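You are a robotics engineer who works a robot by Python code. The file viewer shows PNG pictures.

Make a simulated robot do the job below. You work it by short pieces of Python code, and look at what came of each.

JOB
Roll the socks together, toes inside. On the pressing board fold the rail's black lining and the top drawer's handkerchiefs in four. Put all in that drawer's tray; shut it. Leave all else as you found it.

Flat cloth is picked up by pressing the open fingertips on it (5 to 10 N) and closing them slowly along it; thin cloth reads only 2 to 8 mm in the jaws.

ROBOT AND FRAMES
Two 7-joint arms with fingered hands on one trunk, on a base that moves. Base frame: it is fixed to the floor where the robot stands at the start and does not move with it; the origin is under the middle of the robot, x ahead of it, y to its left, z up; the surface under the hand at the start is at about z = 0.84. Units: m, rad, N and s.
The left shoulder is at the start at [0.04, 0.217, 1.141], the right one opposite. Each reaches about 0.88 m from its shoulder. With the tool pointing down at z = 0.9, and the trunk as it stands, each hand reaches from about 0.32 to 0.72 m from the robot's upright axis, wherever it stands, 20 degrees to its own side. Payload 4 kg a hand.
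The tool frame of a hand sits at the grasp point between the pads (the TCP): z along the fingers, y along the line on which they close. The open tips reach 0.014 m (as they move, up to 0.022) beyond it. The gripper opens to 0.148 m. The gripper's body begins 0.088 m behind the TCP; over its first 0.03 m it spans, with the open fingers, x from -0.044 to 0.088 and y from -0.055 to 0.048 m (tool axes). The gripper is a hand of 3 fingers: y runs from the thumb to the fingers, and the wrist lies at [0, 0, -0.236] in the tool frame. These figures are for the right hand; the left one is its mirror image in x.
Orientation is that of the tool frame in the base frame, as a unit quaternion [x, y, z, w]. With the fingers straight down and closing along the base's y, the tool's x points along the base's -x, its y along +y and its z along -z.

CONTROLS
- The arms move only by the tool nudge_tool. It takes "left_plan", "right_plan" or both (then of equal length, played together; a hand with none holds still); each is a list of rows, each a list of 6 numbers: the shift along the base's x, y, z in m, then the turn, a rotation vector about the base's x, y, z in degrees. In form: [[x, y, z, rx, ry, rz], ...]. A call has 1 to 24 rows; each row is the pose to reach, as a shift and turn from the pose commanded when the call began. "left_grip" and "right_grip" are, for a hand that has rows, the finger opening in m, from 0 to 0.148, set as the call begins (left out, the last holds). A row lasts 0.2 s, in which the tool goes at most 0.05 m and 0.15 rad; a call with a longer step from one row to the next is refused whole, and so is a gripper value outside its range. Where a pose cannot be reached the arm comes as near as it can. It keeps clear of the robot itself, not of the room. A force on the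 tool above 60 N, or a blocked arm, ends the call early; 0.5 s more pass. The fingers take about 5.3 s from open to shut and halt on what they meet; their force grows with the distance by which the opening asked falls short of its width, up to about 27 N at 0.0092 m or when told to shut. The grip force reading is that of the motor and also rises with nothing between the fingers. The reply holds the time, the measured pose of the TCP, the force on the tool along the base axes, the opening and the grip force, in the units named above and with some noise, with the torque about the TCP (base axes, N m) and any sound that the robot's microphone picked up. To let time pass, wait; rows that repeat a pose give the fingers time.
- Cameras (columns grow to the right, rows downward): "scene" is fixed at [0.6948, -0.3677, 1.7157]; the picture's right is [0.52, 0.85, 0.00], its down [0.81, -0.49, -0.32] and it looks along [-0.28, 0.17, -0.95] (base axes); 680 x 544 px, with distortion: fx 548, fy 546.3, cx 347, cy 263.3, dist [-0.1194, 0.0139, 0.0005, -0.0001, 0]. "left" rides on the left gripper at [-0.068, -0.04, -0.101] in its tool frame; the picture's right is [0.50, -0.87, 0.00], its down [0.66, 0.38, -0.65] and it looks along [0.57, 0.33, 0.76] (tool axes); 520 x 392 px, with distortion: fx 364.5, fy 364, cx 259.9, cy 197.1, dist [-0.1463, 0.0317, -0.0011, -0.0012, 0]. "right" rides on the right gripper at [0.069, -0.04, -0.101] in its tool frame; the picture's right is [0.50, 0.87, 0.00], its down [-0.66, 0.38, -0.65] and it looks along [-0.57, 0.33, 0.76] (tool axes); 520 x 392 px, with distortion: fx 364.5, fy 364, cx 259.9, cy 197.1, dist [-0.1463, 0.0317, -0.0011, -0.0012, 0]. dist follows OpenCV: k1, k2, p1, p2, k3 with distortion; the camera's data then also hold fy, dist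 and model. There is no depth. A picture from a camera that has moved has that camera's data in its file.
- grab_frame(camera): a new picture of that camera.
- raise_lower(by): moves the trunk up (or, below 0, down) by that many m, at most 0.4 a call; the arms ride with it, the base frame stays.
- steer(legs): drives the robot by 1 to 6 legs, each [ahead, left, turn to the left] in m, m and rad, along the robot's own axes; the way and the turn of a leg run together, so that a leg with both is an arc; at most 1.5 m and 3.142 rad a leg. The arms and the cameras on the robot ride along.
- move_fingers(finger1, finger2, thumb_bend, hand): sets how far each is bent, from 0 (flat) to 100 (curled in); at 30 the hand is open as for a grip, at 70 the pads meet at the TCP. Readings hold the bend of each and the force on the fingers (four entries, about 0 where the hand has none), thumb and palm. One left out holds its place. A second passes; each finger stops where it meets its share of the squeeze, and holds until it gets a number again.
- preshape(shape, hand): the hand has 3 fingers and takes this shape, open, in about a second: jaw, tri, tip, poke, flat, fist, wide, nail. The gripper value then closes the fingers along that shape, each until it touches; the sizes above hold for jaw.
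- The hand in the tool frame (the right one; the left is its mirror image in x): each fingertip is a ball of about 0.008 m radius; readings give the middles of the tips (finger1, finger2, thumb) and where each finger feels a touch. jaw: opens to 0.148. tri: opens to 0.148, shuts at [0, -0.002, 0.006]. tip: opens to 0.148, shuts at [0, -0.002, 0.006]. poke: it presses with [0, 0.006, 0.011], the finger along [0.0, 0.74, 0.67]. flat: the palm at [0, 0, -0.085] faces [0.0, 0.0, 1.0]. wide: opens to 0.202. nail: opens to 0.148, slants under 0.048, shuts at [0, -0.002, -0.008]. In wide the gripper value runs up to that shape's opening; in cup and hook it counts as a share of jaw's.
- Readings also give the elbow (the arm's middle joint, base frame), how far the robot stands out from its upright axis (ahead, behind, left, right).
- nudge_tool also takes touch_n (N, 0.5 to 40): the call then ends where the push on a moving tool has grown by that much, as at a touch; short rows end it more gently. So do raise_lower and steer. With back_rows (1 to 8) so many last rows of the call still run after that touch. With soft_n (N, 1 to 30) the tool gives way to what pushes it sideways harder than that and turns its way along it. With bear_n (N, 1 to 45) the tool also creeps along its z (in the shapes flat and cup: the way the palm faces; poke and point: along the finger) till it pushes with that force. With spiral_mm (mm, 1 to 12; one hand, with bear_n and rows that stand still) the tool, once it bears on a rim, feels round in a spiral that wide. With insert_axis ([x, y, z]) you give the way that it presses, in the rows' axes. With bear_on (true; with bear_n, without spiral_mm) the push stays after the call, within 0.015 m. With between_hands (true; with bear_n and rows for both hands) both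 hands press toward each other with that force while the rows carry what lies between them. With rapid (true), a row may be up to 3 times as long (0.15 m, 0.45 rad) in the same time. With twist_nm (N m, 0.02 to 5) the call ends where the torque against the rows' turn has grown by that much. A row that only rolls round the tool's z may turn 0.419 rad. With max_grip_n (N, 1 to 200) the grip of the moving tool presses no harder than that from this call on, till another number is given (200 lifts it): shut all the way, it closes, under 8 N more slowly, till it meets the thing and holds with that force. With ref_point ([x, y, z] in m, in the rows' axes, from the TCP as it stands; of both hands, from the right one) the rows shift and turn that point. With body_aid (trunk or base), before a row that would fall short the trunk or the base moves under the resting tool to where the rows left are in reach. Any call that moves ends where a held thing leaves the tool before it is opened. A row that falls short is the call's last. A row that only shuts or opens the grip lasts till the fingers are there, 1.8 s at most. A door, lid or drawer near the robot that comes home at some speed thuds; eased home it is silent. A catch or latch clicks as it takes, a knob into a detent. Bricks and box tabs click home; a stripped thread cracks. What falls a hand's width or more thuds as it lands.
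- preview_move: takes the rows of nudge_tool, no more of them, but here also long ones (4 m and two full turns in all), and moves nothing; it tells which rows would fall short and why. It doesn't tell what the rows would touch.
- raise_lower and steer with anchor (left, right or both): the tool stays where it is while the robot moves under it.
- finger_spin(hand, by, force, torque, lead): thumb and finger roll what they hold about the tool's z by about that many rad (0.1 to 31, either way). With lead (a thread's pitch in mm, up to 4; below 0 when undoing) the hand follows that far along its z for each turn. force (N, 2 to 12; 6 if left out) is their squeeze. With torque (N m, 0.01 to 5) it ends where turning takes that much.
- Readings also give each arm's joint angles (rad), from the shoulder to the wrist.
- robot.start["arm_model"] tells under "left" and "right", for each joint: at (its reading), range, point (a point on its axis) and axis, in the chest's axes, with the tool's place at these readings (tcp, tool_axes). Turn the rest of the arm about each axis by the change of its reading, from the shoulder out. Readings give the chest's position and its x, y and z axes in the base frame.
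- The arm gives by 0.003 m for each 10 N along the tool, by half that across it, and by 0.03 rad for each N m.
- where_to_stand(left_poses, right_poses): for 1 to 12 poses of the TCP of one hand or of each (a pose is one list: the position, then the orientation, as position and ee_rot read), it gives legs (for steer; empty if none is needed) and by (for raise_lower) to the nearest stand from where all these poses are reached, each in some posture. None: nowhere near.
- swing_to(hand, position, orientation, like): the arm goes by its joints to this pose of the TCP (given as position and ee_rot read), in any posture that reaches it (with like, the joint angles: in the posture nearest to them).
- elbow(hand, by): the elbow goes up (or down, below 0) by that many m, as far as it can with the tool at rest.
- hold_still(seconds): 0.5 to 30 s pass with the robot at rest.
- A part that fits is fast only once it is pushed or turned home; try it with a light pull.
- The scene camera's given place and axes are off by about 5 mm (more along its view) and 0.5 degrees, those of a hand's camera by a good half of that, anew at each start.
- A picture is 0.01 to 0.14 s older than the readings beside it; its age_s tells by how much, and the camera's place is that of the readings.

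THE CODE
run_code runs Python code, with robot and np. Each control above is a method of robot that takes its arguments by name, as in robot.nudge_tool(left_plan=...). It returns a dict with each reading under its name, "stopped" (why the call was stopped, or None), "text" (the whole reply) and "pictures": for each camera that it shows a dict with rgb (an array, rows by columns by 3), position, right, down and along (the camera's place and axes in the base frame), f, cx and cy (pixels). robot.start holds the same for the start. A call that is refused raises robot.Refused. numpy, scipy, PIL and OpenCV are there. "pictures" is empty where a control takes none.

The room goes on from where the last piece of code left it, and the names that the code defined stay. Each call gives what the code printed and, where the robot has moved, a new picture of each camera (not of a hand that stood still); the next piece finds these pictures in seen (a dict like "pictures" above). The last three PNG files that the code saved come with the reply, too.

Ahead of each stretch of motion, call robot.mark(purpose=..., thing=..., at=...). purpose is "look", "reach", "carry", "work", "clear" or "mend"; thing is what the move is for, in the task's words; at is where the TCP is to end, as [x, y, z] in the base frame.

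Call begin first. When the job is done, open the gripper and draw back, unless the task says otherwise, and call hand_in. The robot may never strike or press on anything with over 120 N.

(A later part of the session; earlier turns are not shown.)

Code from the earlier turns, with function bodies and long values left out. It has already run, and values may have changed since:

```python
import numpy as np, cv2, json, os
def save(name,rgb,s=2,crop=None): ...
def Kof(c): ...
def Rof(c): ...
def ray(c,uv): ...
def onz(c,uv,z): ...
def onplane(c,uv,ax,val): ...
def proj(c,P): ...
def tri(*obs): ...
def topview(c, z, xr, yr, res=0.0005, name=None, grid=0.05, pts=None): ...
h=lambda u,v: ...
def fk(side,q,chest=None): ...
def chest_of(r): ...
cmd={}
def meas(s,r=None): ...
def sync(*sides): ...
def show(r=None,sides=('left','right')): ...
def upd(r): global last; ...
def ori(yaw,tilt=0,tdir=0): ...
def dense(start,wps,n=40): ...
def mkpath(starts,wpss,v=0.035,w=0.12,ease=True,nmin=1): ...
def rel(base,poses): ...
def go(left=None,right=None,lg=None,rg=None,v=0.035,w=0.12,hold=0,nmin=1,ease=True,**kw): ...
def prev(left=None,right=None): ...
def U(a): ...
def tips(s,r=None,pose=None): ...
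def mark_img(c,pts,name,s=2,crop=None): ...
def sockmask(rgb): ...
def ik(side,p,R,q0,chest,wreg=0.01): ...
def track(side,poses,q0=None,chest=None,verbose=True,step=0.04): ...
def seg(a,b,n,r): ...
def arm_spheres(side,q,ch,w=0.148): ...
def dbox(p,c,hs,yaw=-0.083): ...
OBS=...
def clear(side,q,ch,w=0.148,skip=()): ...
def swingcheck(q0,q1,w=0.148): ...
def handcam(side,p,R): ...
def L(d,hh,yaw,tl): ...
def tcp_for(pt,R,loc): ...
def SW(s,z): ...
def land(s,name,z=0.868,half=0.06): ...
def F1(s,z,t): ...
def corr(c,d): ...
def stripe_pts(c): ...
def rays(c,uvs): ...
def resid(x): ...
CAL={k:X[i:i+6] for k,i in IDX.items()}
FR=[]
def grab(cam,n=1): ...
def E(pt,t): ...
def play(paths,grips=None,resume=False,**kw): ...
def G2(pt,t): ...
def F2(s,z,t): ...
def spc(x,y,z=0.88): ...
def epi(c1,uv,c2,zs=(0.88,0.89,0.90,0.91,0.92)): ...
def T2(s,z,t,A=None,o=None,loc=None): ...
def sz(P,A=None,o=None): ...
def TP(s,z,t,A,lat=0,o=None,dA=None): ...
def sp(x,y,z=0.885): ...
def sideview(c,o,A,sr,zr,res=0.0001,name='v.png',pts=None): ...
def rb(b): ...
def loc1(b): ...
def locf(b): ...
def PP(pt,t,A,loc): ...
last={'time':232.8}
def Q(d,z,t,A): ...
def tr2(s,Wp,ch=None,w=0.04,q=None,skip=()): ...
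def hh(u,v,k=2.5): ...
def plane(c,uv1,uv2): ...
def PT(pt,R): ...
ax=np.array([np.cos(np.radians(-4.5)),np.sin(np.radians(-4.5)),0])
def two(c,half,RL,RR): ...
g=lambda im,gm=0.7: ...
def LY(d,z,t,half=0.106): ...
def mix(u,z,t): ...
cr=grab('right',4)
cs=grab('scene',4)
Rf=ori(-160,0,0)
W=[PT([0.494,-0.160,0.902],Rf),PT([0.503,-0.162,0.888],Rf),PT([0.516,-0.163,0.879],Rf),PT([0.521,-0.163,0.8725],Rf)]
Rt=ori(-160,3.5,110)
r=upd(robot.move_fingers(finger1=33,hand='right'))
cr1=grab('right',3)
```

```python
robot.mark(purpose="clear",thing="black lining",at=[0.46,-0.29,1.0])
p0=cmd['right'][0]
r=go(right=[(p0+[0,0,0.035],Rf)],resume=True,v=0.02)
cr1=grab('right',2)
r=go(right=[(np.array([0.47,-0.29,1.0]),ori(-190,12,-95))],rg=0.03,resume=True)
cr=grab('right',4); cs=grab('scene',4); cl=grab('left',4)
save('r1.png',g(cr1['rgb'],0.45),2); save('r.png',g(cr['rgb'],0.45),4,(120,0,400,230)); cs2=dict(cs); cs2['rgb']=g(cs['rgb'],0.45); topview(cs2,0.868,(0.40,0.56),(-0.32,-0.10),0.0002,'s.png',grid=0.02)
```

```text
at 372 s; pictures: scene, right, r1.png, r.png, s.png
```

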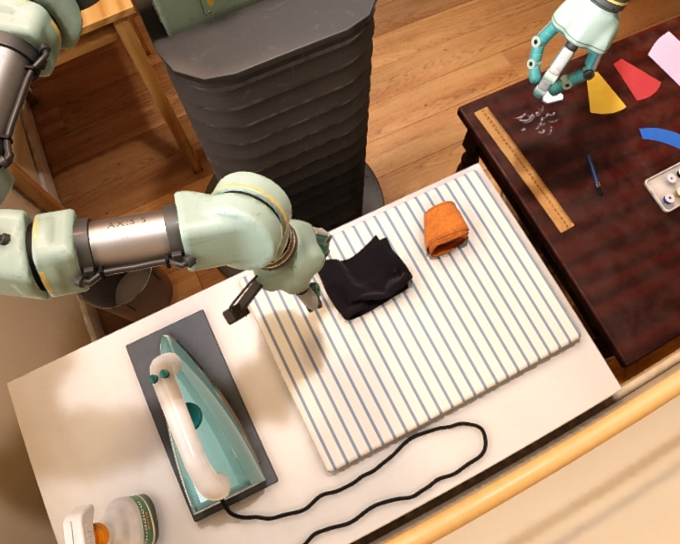

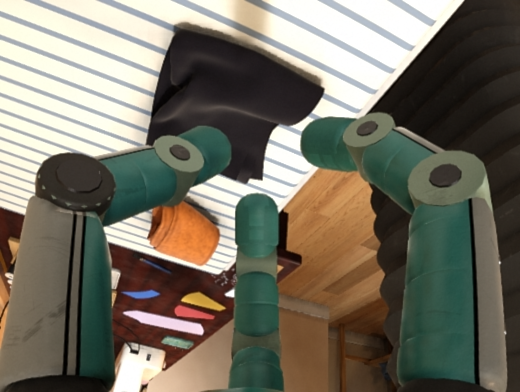

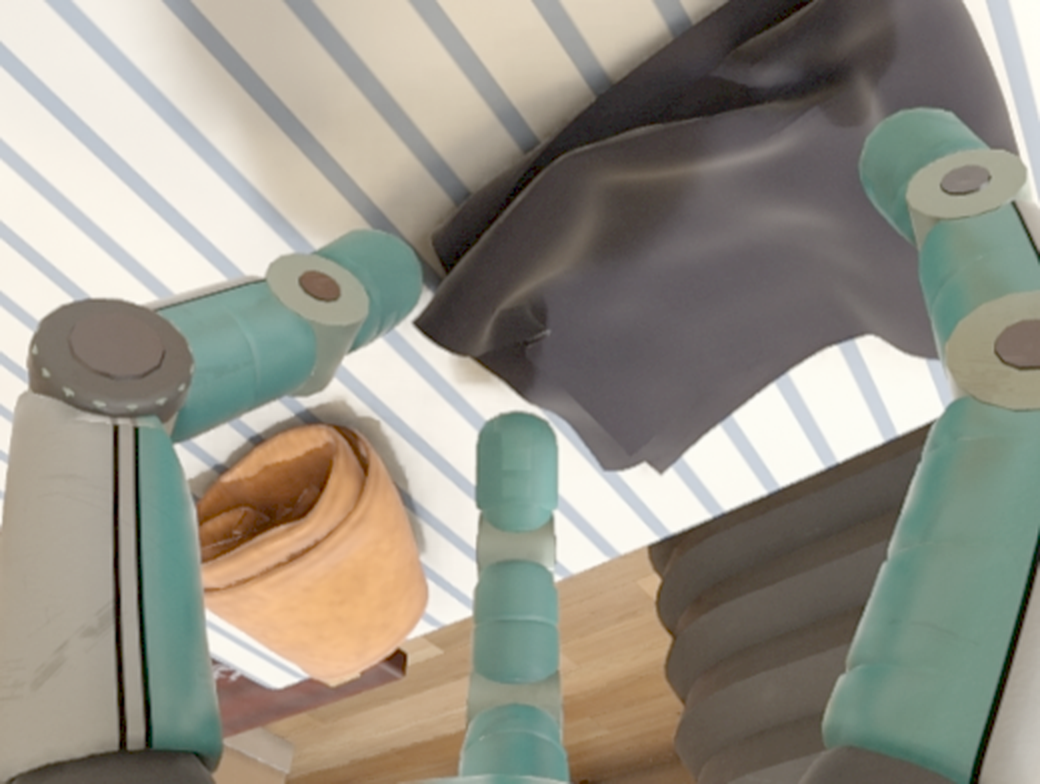

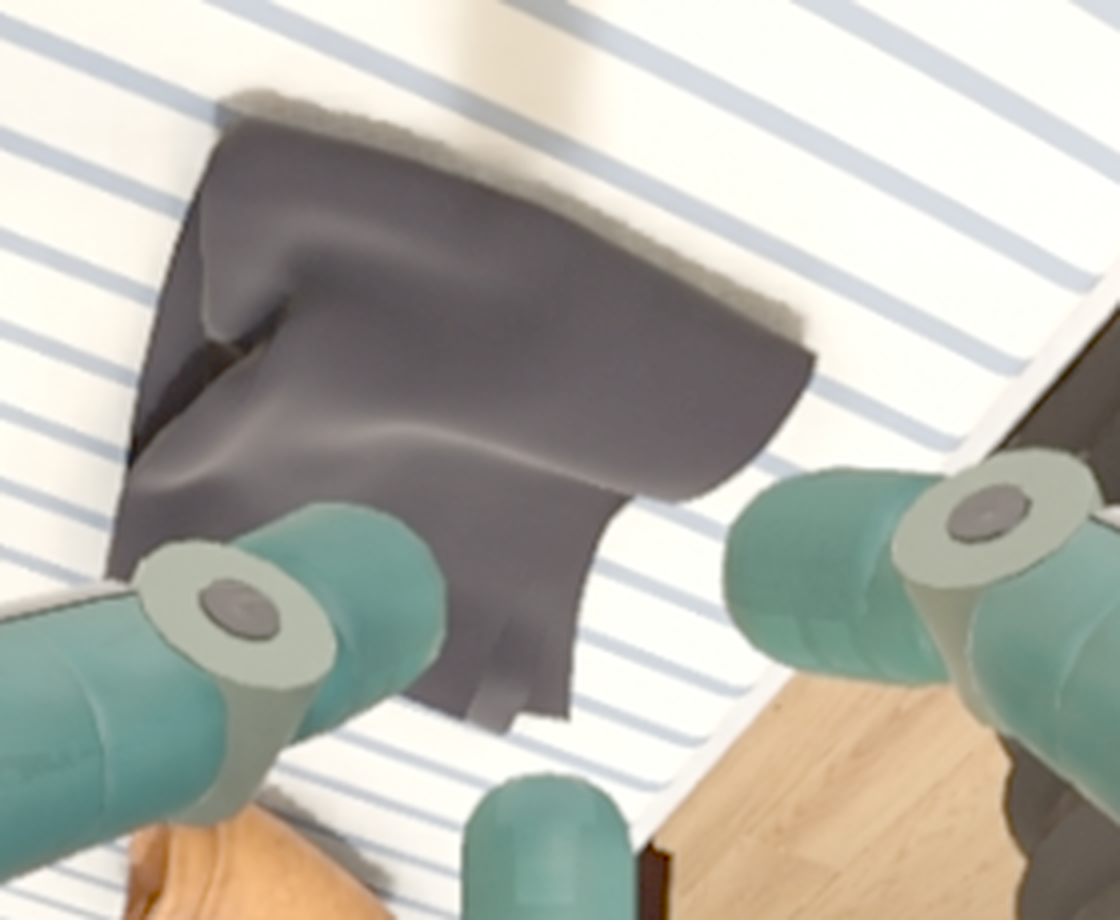

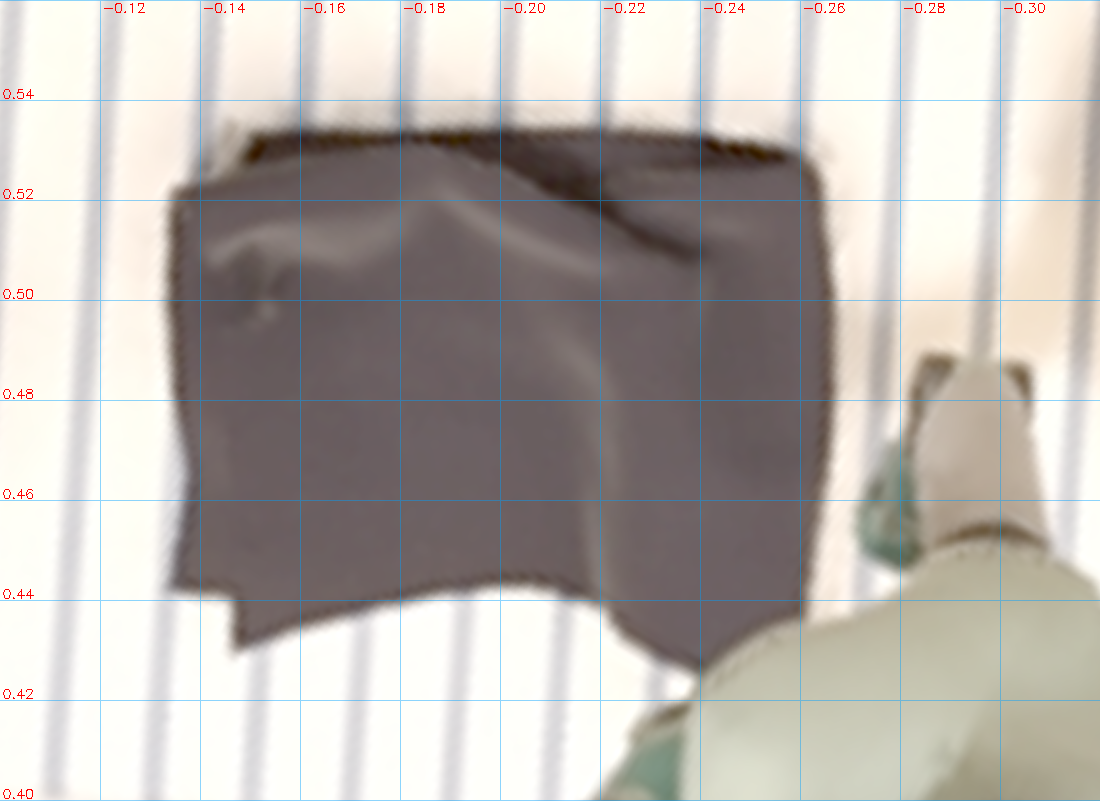

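```python
cs_r=[c for n,t,c in FR if n=='scene' and 299<t<330]
cS=[c for n,t,c in FR if n=='scene' and 297<t<298][-1]
save('s.png',g(cS['rgb'],0.8),4,(0,0,300,330))
for nm,uv in (('leg front-left foot',(196,171)),('leg front-right foot',(75,226)),('leg back-left',(150,53)),('leg back-right',(36,101)),('bin',(135,300))):
    print(nm,onz(cS,uv,0.0).round(3))
for z in (0.7,0.75,0.8): print('top corner',z,onz(cS,(134,12),z).round(3),onz(cS,(0,72),z).round(3))
cl=grab('left',4); save('l.png',g(cl['rgb'],0.7),4,(60,0,340,270))
print(last['text'][-420:])
```

```text
leg front-left foot [-0.38  -0.336  0.   ]
leg front-right foot [-0.414 -0.798  0.   ]
leg back-left [-0.963 -0.267  0.   ]
leg back-right [-1.006 -0.747 -0.   ]
bin [-0.056 -0.72   0.   ]
top corner 0.7 [-0.428 -0.291  0.7  ] [-0.447 -0.642  0.7  ]
top corner 0.75 [-0.373 -0.294  0.75 ] [-0.391 -0.629  0.75 ]
top corner 0.8 [-0.317 -0.298  0.8  ] [-0.334 -0.615  0.8  ]
ngles: [1.639, 0.639, -1.792, 2.012, -1.958, 1.393, 1.051]
right_elbow: [0.356, -0.594, 1.284]
right joints allow a turn about the tool's z of: [2.618, -4.014]
trunk travel left (down, up): [-0.44, 0.066]
robot x, y, heading: [0.0397, -0.1531, -0.083]
stands out: [0.5, 0.28, 0.65, 0.48]
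chest position: [0.0454, -0.1546, 1.2684]
chest axes: [[0.9966, -0.0818, -0.0037], [0.0818, 0.9966, -0.0014], [0.0038, 0.0011, 1.0]]
at 372 s; pictures: s.png, l.png
```

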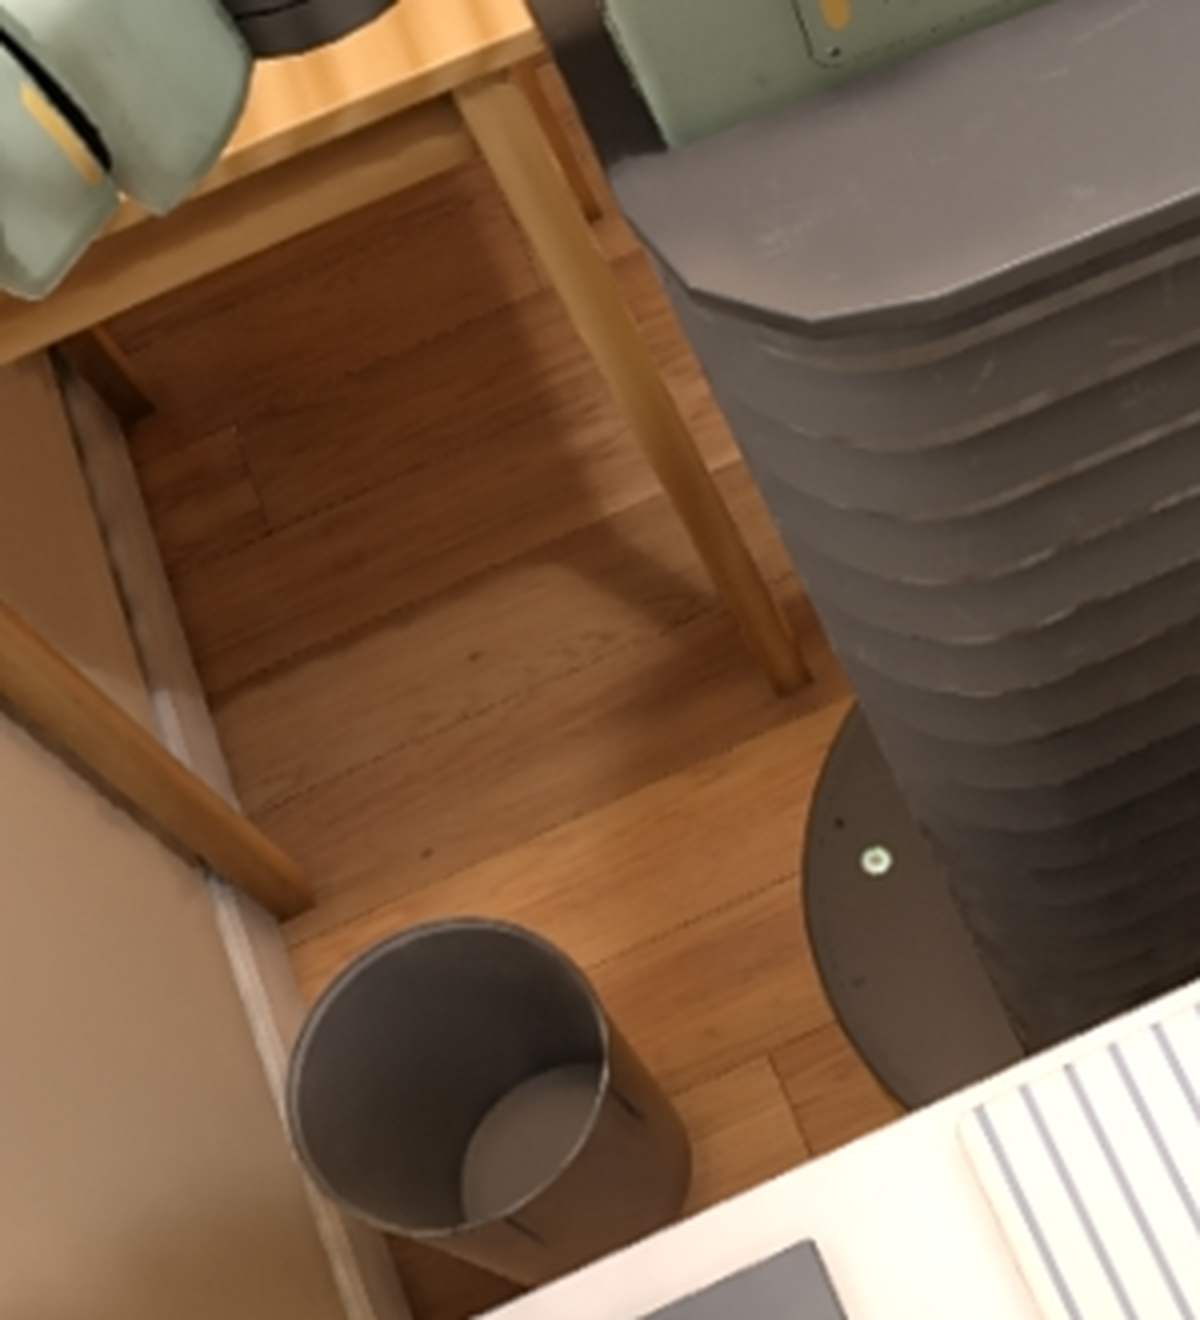

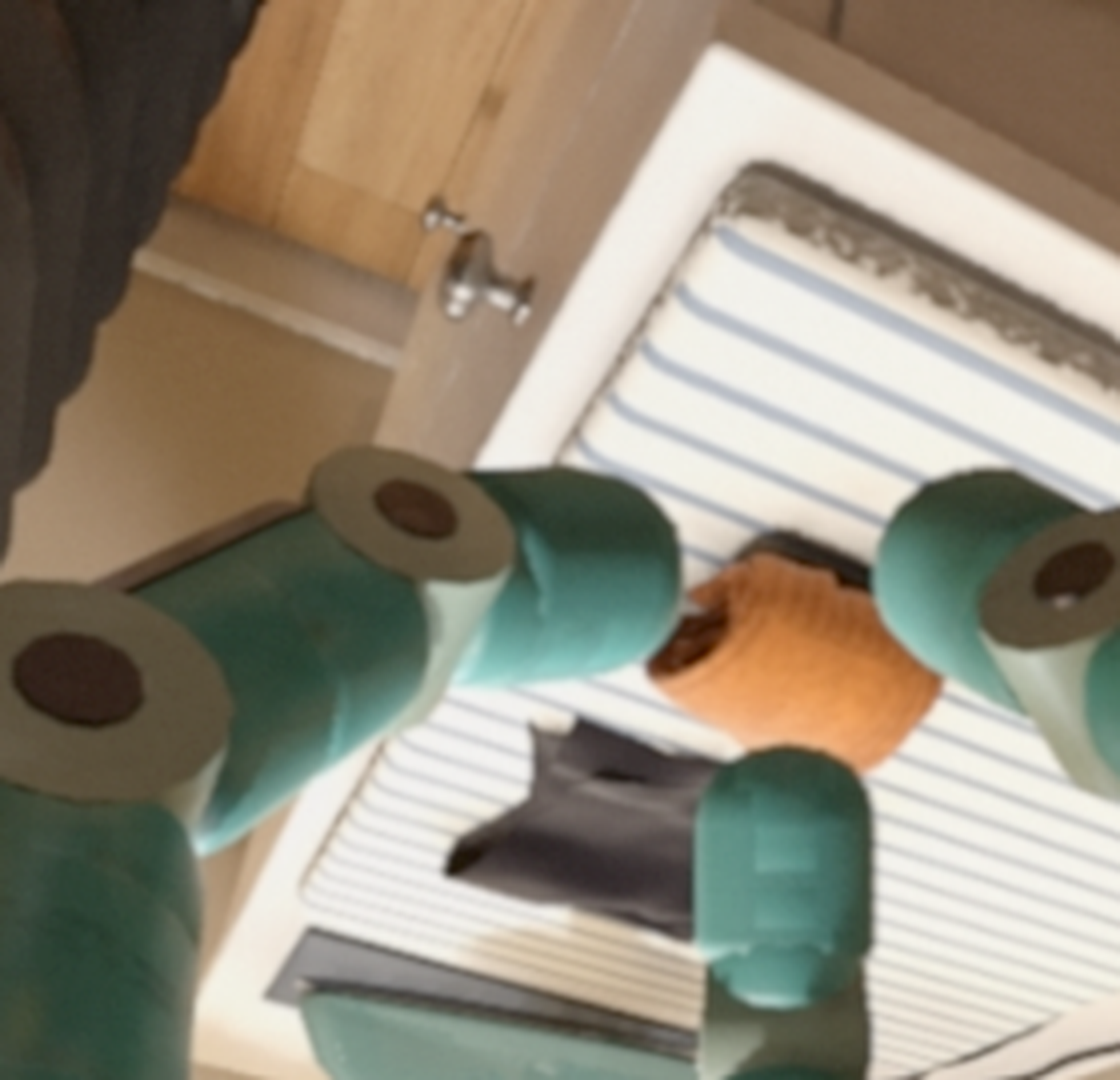

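```python
cA=[c for n,t,c in FR if n=='left' and 339<t<341][-1]
save('a.png',g(cA['rgb'],0.7),12,(40,15,110,75)); save('b.png',g(cl['rgb'],0.7),12,(155,40,215,100))
print(tri((cA,(67,47)),(cl,(60+463/4,277/4))))
print(tri((cA,(75,41)),(cl,(60+524/4,302/4))))
print(cA['position'],cl['position'])
```

```text
(array([0.3926, 0.4804, 1.3081]), [0.0315, 0.0315])
(array([0.3845, 0.4659, 1.3033]), [0.0375, 0.0375])
[0.3878 0.0631 1.0802] [0.3643 0.2754 1.0953]
at 372 s; pictures: a.png, b.png
```

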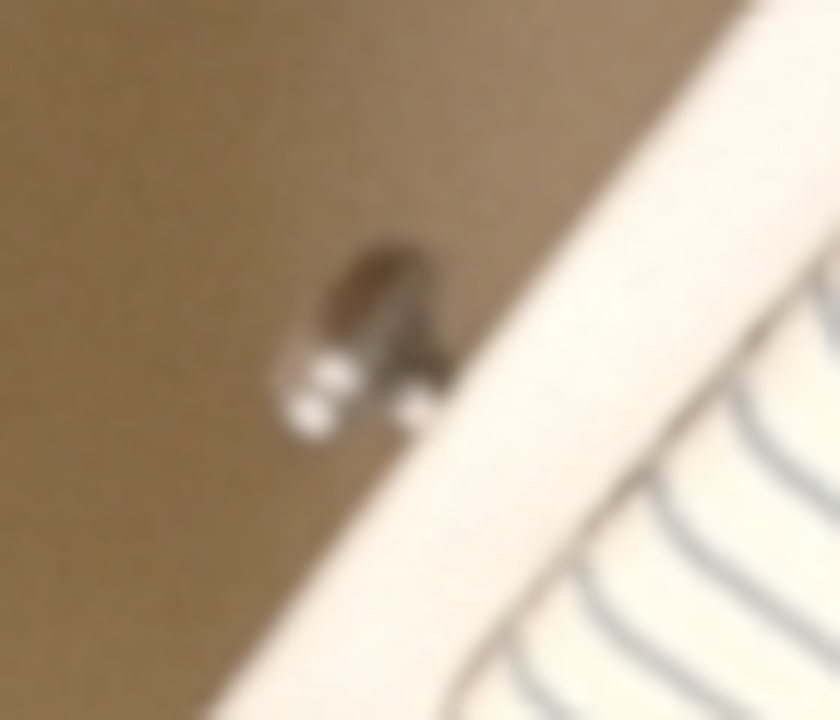

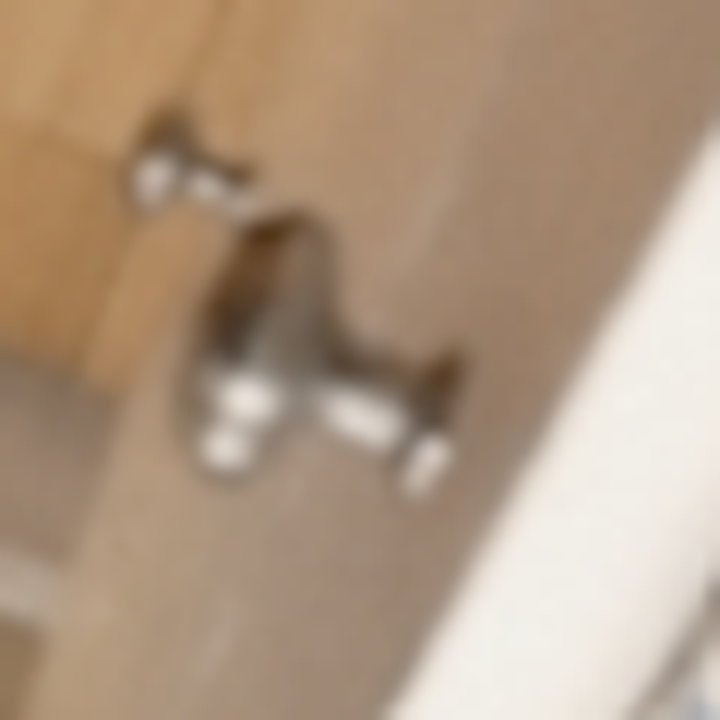

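```python
E0=np.array([0.402,0.10,0.841])
def onfront(c,uv,off):
    o,d=ray(c,uv); t=((E0+ax*off-o)@ax)/(d@ax); return o+d*t
for off in (-0.025,-0.02,-0.015,-0.01,-0.005):
    print(off,onfront(cA,(69.3,43.3),off).round(3),onfront(cl,(176.5,68.5),off).round(3),onfront(cl,(168.3,53.5),off).round(3))
# other stored frames that see the front
cands=[]
for n,t,c in FR:
    if n=='scene': continue
    for K in ([0.372,-0.132,0.725],[0.338,-0.57,0.725]):
        uv=proj(c,[K])[0]
        if 5<uv[0]<515 and 5<uv[1]<387 and (np.array(c['position'])-E0)@ax<0.02: cands.append((n,t,K[1],uv.round(0).tolist(),np.round(c['position'],2).tolist()))
for c_ in cands: print(c_)
save('a.png',robot.start['pictures']['left']['rgb'],2); save('b.png',robot.start['pictures']['right']['rgb'],2); save('c.png',g(cA['rgb'],0.7),2)
```

```text
-0.025 [ 0.217 -1.938 -0.092] [ 0.367 -0.022  0.804] [ 0.344 -0.323  0.476]
-0.02 [ 0.279 -1.211  0.334] [ 0.368 -0.079  0.749] [ 0.34  -0.437  0.358]
-0.015 [ 0.341 -0.484  0.76 ] [ 0.368 -0.136  0.693] [ 0.336 -0.551  0.24 ]
-0.01 [0.403 0.243 1.185] [ 0.369 -0.192  0.638] [ 0.332 -0.665  0.122]
-0.005 [0.465 0.97  1.611] [ 0.37  -0.249  0.583] [ 0.328 -0.778  0.004]
('right', 330.7, -0.132, [468.0, 47.0], [0.37, -0.44, 0.97])
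('right', 336.6, -0.132, [465.0, 50.0], [0.37, -0.44, 0.97])
('left', 339.5, -0.57, [67.0, 51.0], [0.39, 0.06, 1.08])
('left', 351.7, -0.132, [175.0, 83.0], [0.36, 0.27, 1.1])
('left', 351.7, -0.57, [123.0, 197.0], [0.36, 0.27, 1.1])
('left', 353.9, -0.132, [175.0, 83.0], [0.36, 0.28, 1.1])
('left', 353.9, -0.57, [123.0, 197.0], [0.36, 0.28, 1.1])
('left', 356.2, -0.132, [175.0, 83.0], [0.36, 0.27, 1.1])
('left', 356.2, -0.57, [123.0, 197.0], [0.36, 0.27, 1.1])
('left', 361.8, -0.132, [175.0, 83.0], [0.36, 0.28, 1.1])
('left', 361.8, -0.57, [123.0, 197.0], [0.36, 0.28, 1.1])
('left', 372.5, -0.132, [175.0, 83.0], [0.36, 0.28, 1.1])
('left', 372.5, -0.57, [123.0, 197.0], [0.36, 0.28, 1.1])
('left', 372.5, -0.132, [175.0, 83.0], [0.36, 0.28, 1.1])
('left', 372.5, -0.57, [123.0, 197.0], [0.36, 0.28, 1.1])
at 372 s; pictures: a.png, b.png, c.png
```

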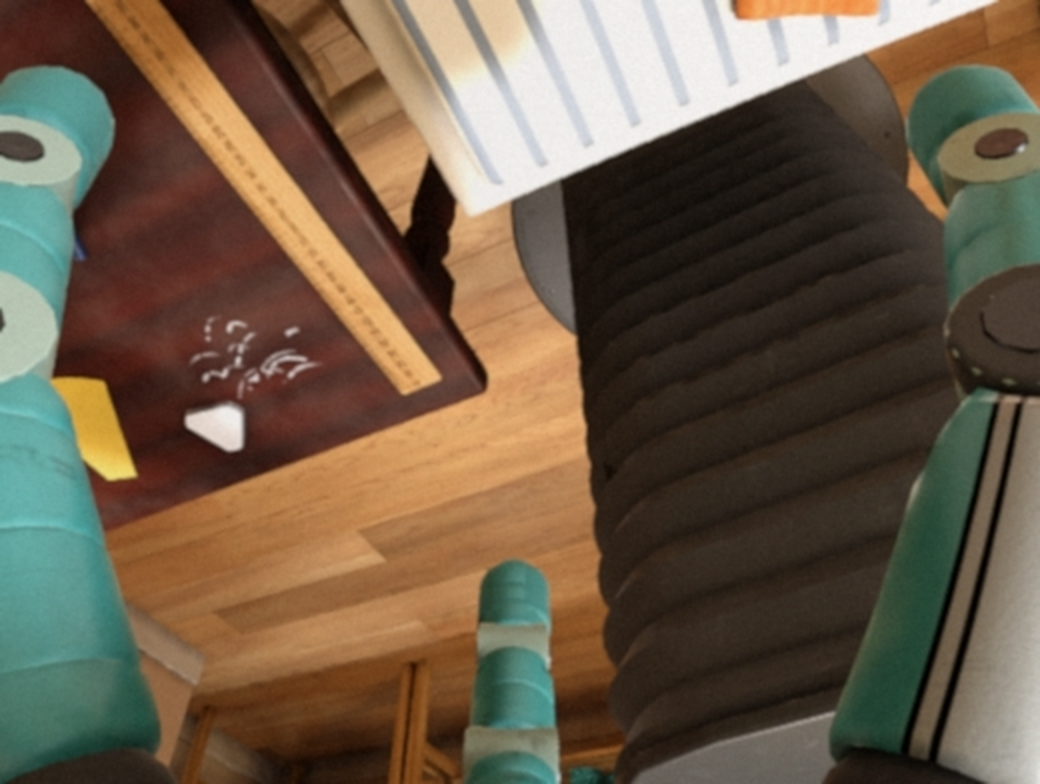

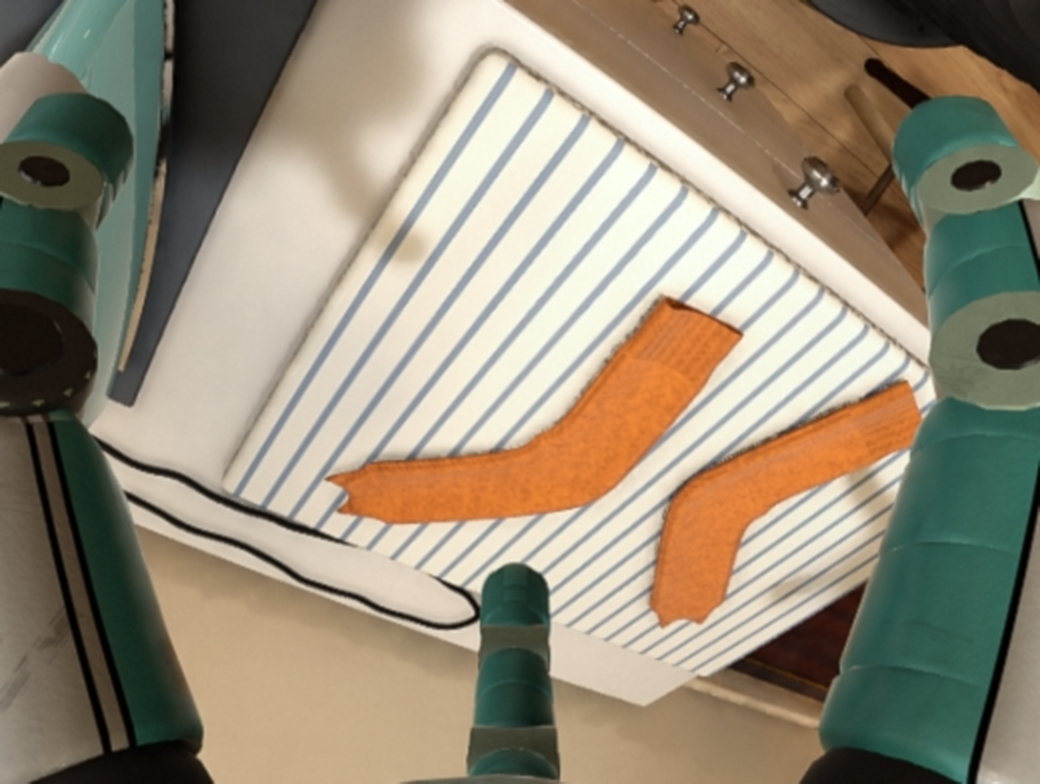

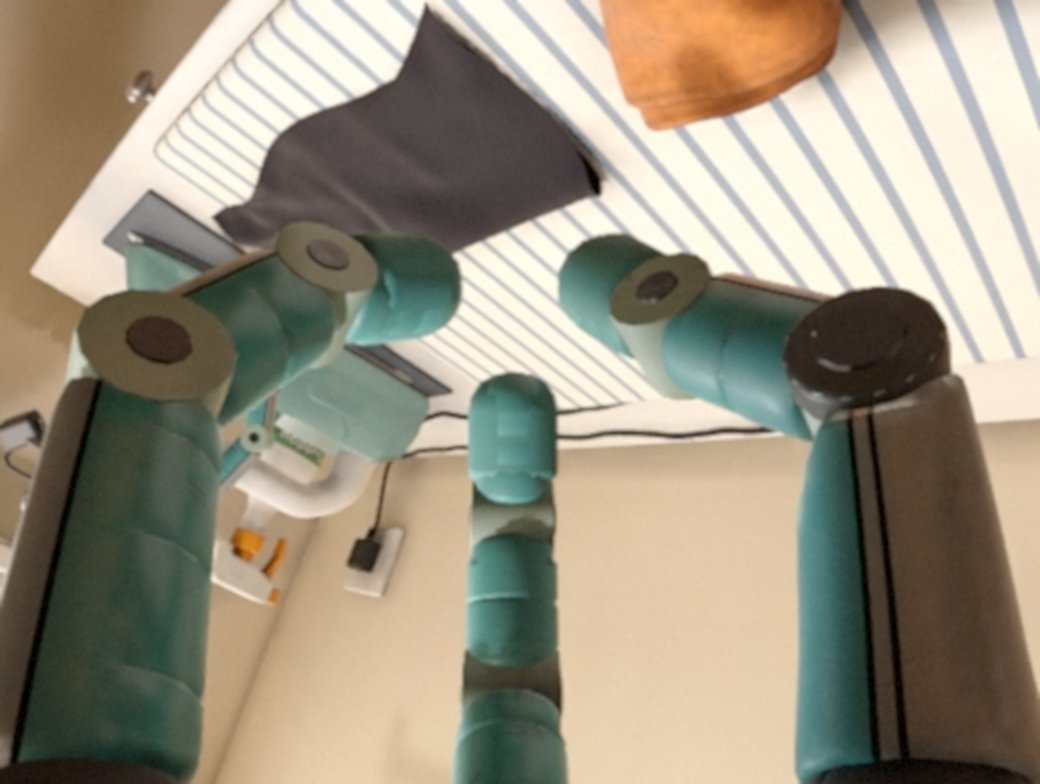

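```python
c0r=corr(dict(robot.start['pictures']['right']),CAL['right'])
save('a.png',c0r['rgb'],12,(380,65,435,115))
print('head',tri((c0r,(409.5,87.5)),(cl,(176.5,68.5))))
print('foot',tri((c0r,(400,98.5)),(cl,(191,74.5))))
K=tri((c0r,(409.5,87.5)),(cl,(176.5,68.5)))[0]
off=(K-E0)@ax; print('off',off)
print('2nd',onfront(c0r,(370,38),off),'3rd',onfront(c0r,(344,8),off),'right 3rd',onfront(cl,(168.3,53.5),off))
print('right top',onz(cA,(69.3,43.3),K[2]))
print('dia',np.linalg.norm(np.array(cl['position'])-K)*24/364)
# the dresser's right corner
print(onz(cS,(7,383),0.841))
```

```text
head (array([ 0.3685, -0.1239,  0.7049]), [0.0002, 0.0002])
foot (array([ 0.3896, -0.1243,  0.7056]), [0.0009, 0.0009])
off -0.015817996995971313
2nd [ 0.3685 -0.1245  0.4749] 3rd [ 0.3677 -0.1347  0.2507] right 3rd [ 0.3364 -0.5322  0.2591]
right top [ 0.333  -0.5779  0.7049]
dia 0.03682393496309112
[ 0.3294 -0.7939  0.841 ]
at 372 s; pictures: a.png
```

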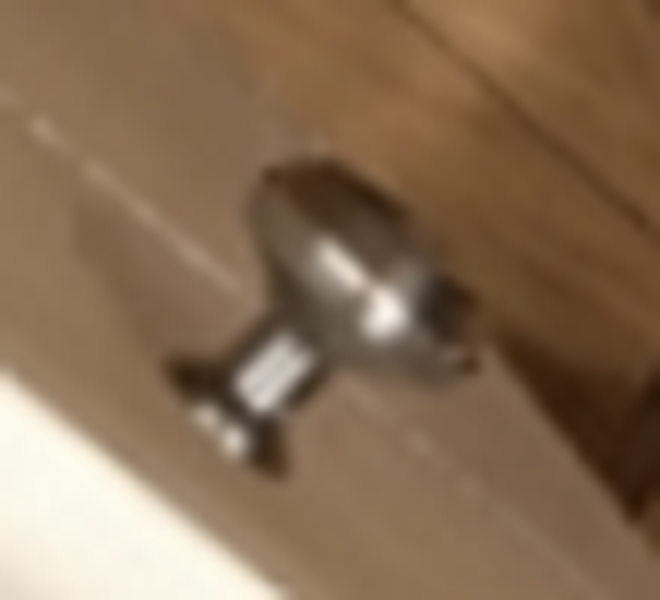

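```python
robot.mark(purpose="reach",thing="top drawer",at=[0.31,-0.27,0.92])
r=upd(robot.steer(legs=[[-0.16,0.008,0.0]])); print(r['stopped'],r['robot x, y, heading'])
r=upd(robot.raise_lower(by=-0.08)); print(r['stopped'],r['chest position'])
sync(); show()
OBS['bench']=([-0.70,-0.58,0.4],[0.33,0.29,0.38]); OBS['side']=([0.55,0.7,0.37],[0.32,0.51,0.38]); OBS['body']=([0.62,-0.37,0.4],[0.235,0.44,0.42])
for k_ in ('lining','socks'): OBS.pop(k_,None)
KR=np.array([0.333,-0.577,0.705])
for yaw in (-184.5,-124.5):
    Rk=ori(yaw,72,175.5)
    W=[(np.array([0.24,-0.47,0.84]),ori((yaw-190)/2,40,200)),PT(KR-ax*0.08,Rk),PT(KR+ax*0.006,Rk),PT(KR-ax*0.13,Rk),PT(KR-ax*0.28,Rk)]
    tr2('right',W,w=0.07); r_=prev(right=W)
```

```text
None [-0.1153, -0.136, -0.077]
None [-0.1111, -0.1339, 1.1873]
t 375.9 stopped None
left p [0.2435 0.1921 0.9504] z [ 0.07 -0.37 -0.93] y [-0.58 -0.77  0.26] F [0.8, -1.5, 1.3] w 0.0223 gf 0.0 ff [0.1, 0.0, 0.1, 0.0, 0.1, 0.1] 
    q [1.332, 1.583, -1.396, 2.231, -1.778, 1.445, 1.225] elb [-0.003, 0.44, 1.187]
right p [ 0.3137 -0.2695  0.9184] z [ 0.02  0.21 -0.98] y [-0.99  0.16  0.01] F [-0.4, -0.7, 1.1] w 0.0302 gf 0.0 ff [0.0, 0.1, 0.0, 0.1, 0.0, 0.1] 
    q [1.642, 0.639, -1.794, 2.016, -1.957, 1.393, 1.051] elb [0.201, -0.573, 1.204]
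[ 0.24 -0.47  0.84] err 0.000 0.0 q [ 0.    1.37 -0.59  2.38 -2.84  0.89  0.99] elb [-0.1  -0.71  1.1 ] wr [ 0.1  -0.52  1.02]
       [('top', 0.07), ('wall', 0.093), ('body', 0.096)]
[ 0.25 -0.57  0.71] err 0.000 0.0 q [-0.49  0.5   0.08  1.72 -2.78 -0.01  0.15] elb [-0.23 -0.52  0.89] wr [ 0.02 -0.55  0.78]
       [('top', 0.072), ('body', 0.092), ('bench', 0.095)]
[ 0.33 -0.58  0.71] err 0.000 0.0 q [-0.23  0.51 -0.02  1.57 -2.79  0.08  0.13] elb [-0.15 -0.53  0.87] wr [ 0.11 -0.56  0.78]
       [('top', 0.002), ('body', 0.006), ('iron', 0.092)]
[ 0.2  -0.57  0.71] err 0.000 0.0 q [-0.62  0.49  0.12  1.77 -2.76 -0.09  0.17] elb [-0.27 -0.51  0.91] wr [-0.03 -0.55  0.78]
       [('bench', 0.081), ('top', 0.122), ('body', 0.142)]
[ 0.05 -0.55  0.71] err 0.000 0.0 q [-0.98  0.44  0.17  1.78 -2.7  -0.48  0.28] elb [-0.36 -0.49  0.98] wr [-0.18 -0.54  0.78]
       [('bench', 0.079), ('wall', 0.245), ('top', 0.272)]
every row is in reach
right fingertips at the last pose, as now bent (base frame): [[0.049, -0.574, 0.693], [0.052, -0.534, 0.694], [0.061, -0.555, 0.726]]
[ 0.24 -0.47  0.84] err 0.000 0.0 q [ 0.    1.37 -0.58  2.38 -2.84  0.89  0.47] elb [-0.1  -0.71  1.1 ] wr [ 0.1  -0.52  1.02]
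       [('top', 0.076), ('wall', 0.093), ('body', 0.102)]
[ 0.25 -0.57  0.71] err 0.000 0.0 q [-0.49  0.5   0.08  1.72 -2.5  -0.01 -1.17] elb [-0.23 -0.52  0.89] wr [ 0.02 -0.55  0.78]
       [('top', 0.084), ('bench', 0.095), ('body', 0.098)]
[ 0.33 -0.58  0.71] err 0.000 0.0 q [-0.23  0.49  0.01  1.57 -2.54  0.1  -1.2 ] elb [-0.15 -0.52  0.87] wr [ 0.11 -0.56  0.78]
       [('body', 0.012), ('top', 0.023), ('iron', 0.114)]
[ 0.2  -0.57  0.71] err 0.000 0.0 q [-0.63  0.51  0.1   1.77 -2.48 -0.11 -1.14] elb [-0.27 -0.52  0.91] wr [-0.03 -0.55  0.78]
       [('bench', 0.084), ('top', 0.132), ('body', 0.148)]
[ 0.05 -0.55  0.71] err 0.000 0.0 q [-1.    0.52  0.09  1.78 -2.44 -0.53 -0.96] elb [-0.36 -0.51  0.99] wr [-0.18 -0.54  0.78]
       [('bench', 0.084), ('wall', 0.251), ('top', 0.28)]
right hand would fall short: row 2 (row 2: joint 5 at its end (1 is at the shoulder); short by 0.135 m and 0.82 rad; another posture of the arm reaches the last pose; with body_aid the robot looks for a place from which the rows are in reach)
right fingertips at the last pose, as now bent (base frame): [[0.056, -0.575, 0.715], [0.047, -0.554, 0.682], [0.059, -0.535, 0.715]]
at 376 s; pictures: scene, right, left
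```

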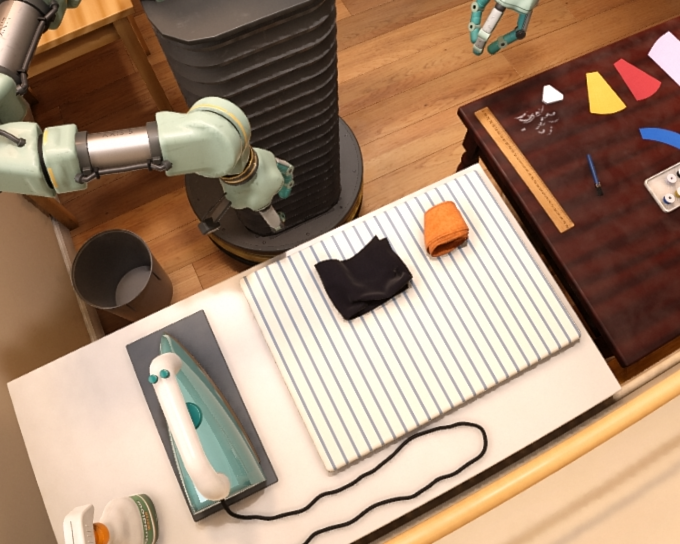

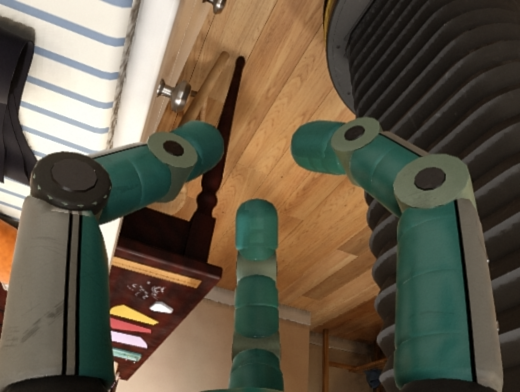

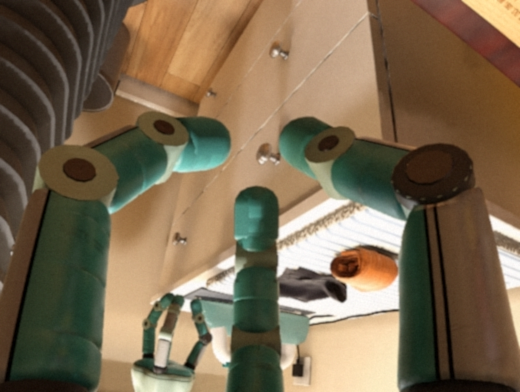

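```python
cl=grab('left',3); cr=grab('right',3); cs=grab('scene',3)
mark_img(dict(cl,rgb=g(cl['rgb'],0.8)),[K,KR,E0],'l.png',2.5); mark_img(dict(cr,rgb=g(cr['rgb'],0.8)),[K,KR],'r.png',2)
mark_img(cs,np.r_[tips('left'),tips('right')],'s.png',3,(180,0,580,260))
```

```text
at 376 s; pictures: l.png, r.png, s.png
```

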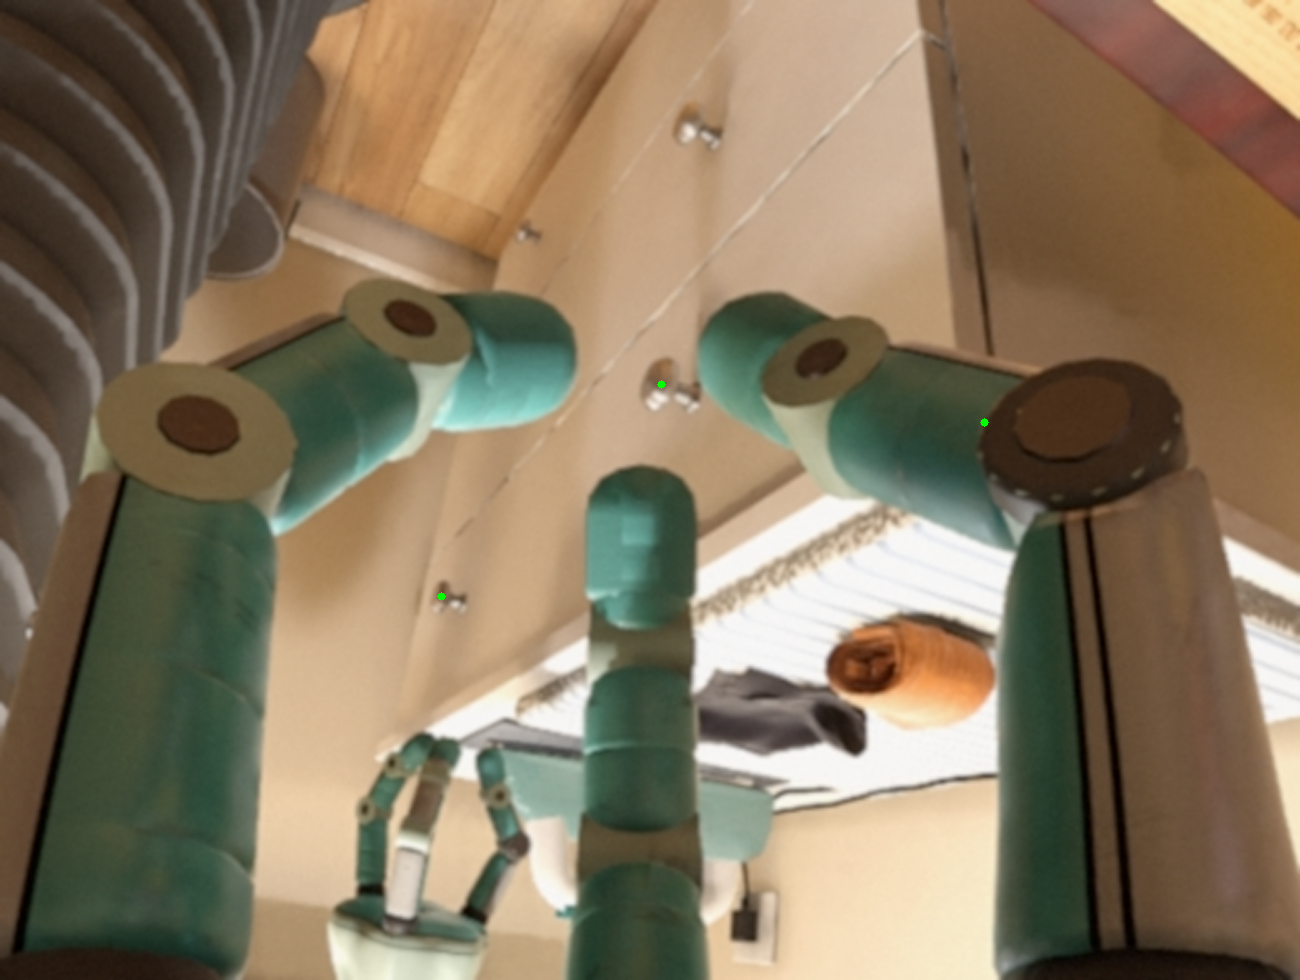

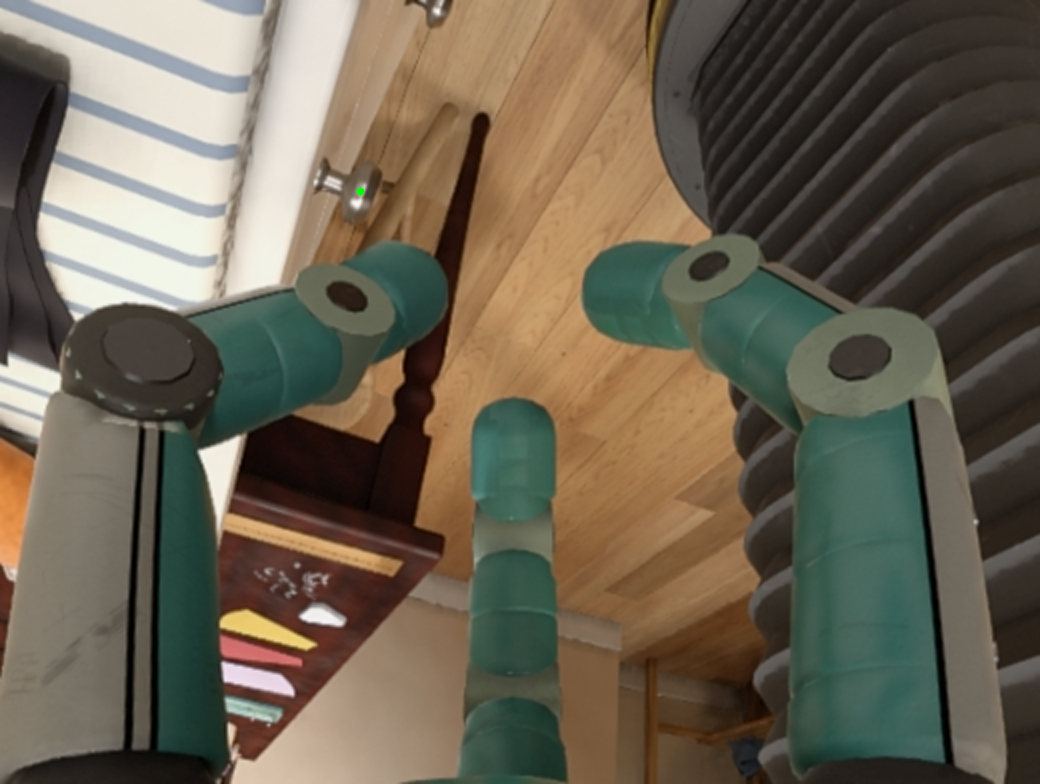

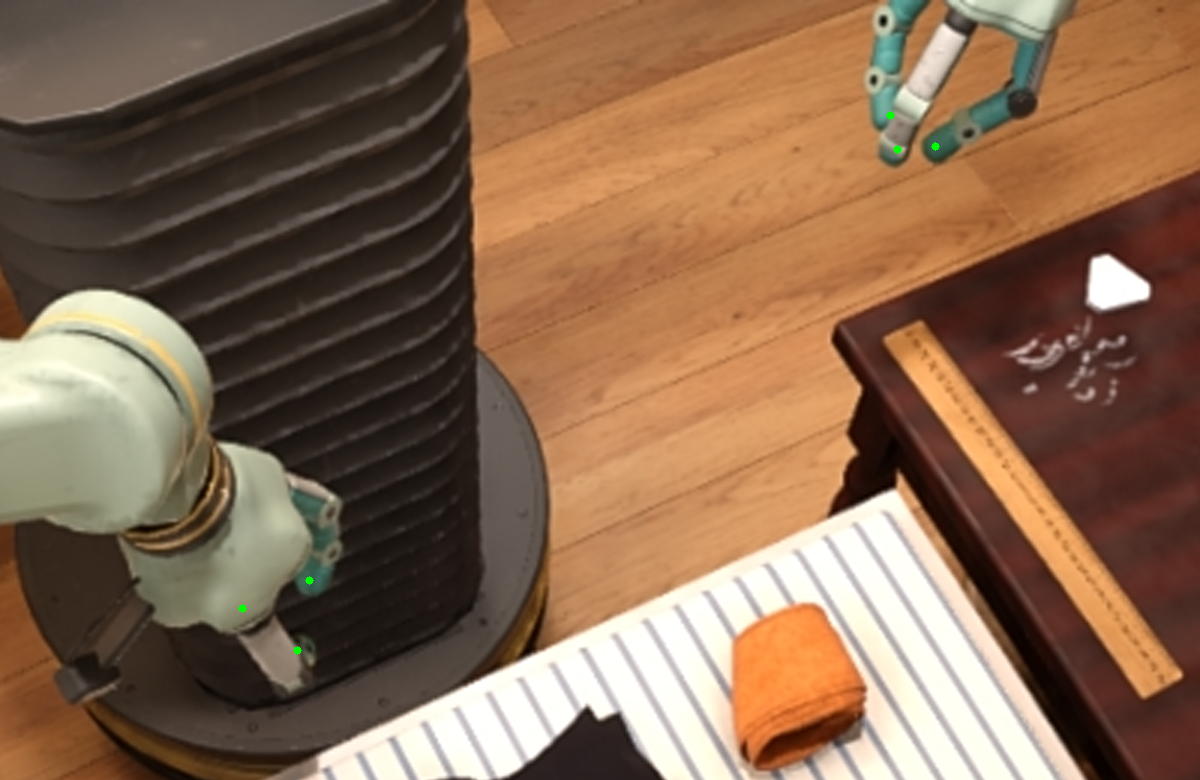

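```python
Rk=ori(-184.5,70,175.5)
W=[(np.array([0.27,-0.42,0.86]),ori(-188,22,235)),(np.array([0.25,-0.54,0.76]),ori(-186,50,190)),PT(KR-ax*0.055,Rk)]
q=tr2('right',W,w=0.06); r_=prev(right=W)
robot.mark(purpose="reach",thing="top drawer",at=KR.tolist())
if 'every row is in reach' in r_['text']:
    r=go(right=W,rg=0.06,max_grip_n=200)
    show(sides=('right',)); print(r['text'][r['text'].find('right_elbow'):][:300])
    cr=grab('right',3); mark_img(dict(cr,rgb=g(cr['rgb'],0.8)),[KR,KR+ax*0.022],'r.png',2.5)
```

```text
[ 0.27 -0.42  0.86] err 0.000 0.0 q [ 1.49  1.18 -1.88  2.18 -2.1   1.04  0.82] elb [ 0.04 -0.69  1.17] wr [ 0.22 -0.49  1.08]
       [('top', 0.045), ('board', 0.066), ('body', 0.073)]
[ 0.25 -0.54  0.76] err 0.000 0.0 q [-0.47  1.01 -0.11  2.06 -2.84  0.57  0.61] elb [-0.18 -0.65  1.  ] wr [ 0.07 -0.57  0.91]
       [('top', 0.061), ('body', 0.081), ('iron', 0.118)]
[ 0.27 -0.57  0.71] err 0.000 0.0 q [-0.42  0.51  0.06  1.71 -2.84  0.1   0.17] elb [-0.21 -0.52  0.89] wr [ 0.05 -0.55  0.79]
       [('top', 0.049), ('body', 0.067), ('bench', 0.109)]
every row is in reach
right fingertips at the last pose, as now bent (base frame): [[0.273, -0.592, 0.693], [0.276, -0.552, 0.694], [0.286, -0.573, 0.726]]
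t 381.6 stopped None
right p [ 0.2728 -0.5721  0.706 ] z [ 0.94 -0.07 -0.35] y [-0.35  0.02 -0.94] F [0.6, -0.1, 3.2] w 0.0594 gf 0.0 ff [0.0, 0.1, 0.0, 0.0, 0.0, 0.1] 
    q [-0.419, 0.51, 0.059, 1.716, -2.822, 0.105, 0.138] elb [-0.209, -0.525, 0.886]
right_elbow: [-0.209, -0.525, 0.886]
right joints allow a turn about the tool's z of: [3.316, -3.142]
trunk travel left (down, up): [-0.359, 0.147]
robot x, y, heading: [-0.1151, -0.136, -0.077]
stands out: [0.45, 0.28, 0.65, 0.5]
chest position: [-0.1134, -0.1345, 1.1881]
chest axes: [[0.9968, -0.0
at 382 s; pictures: scene, right, r.png
```

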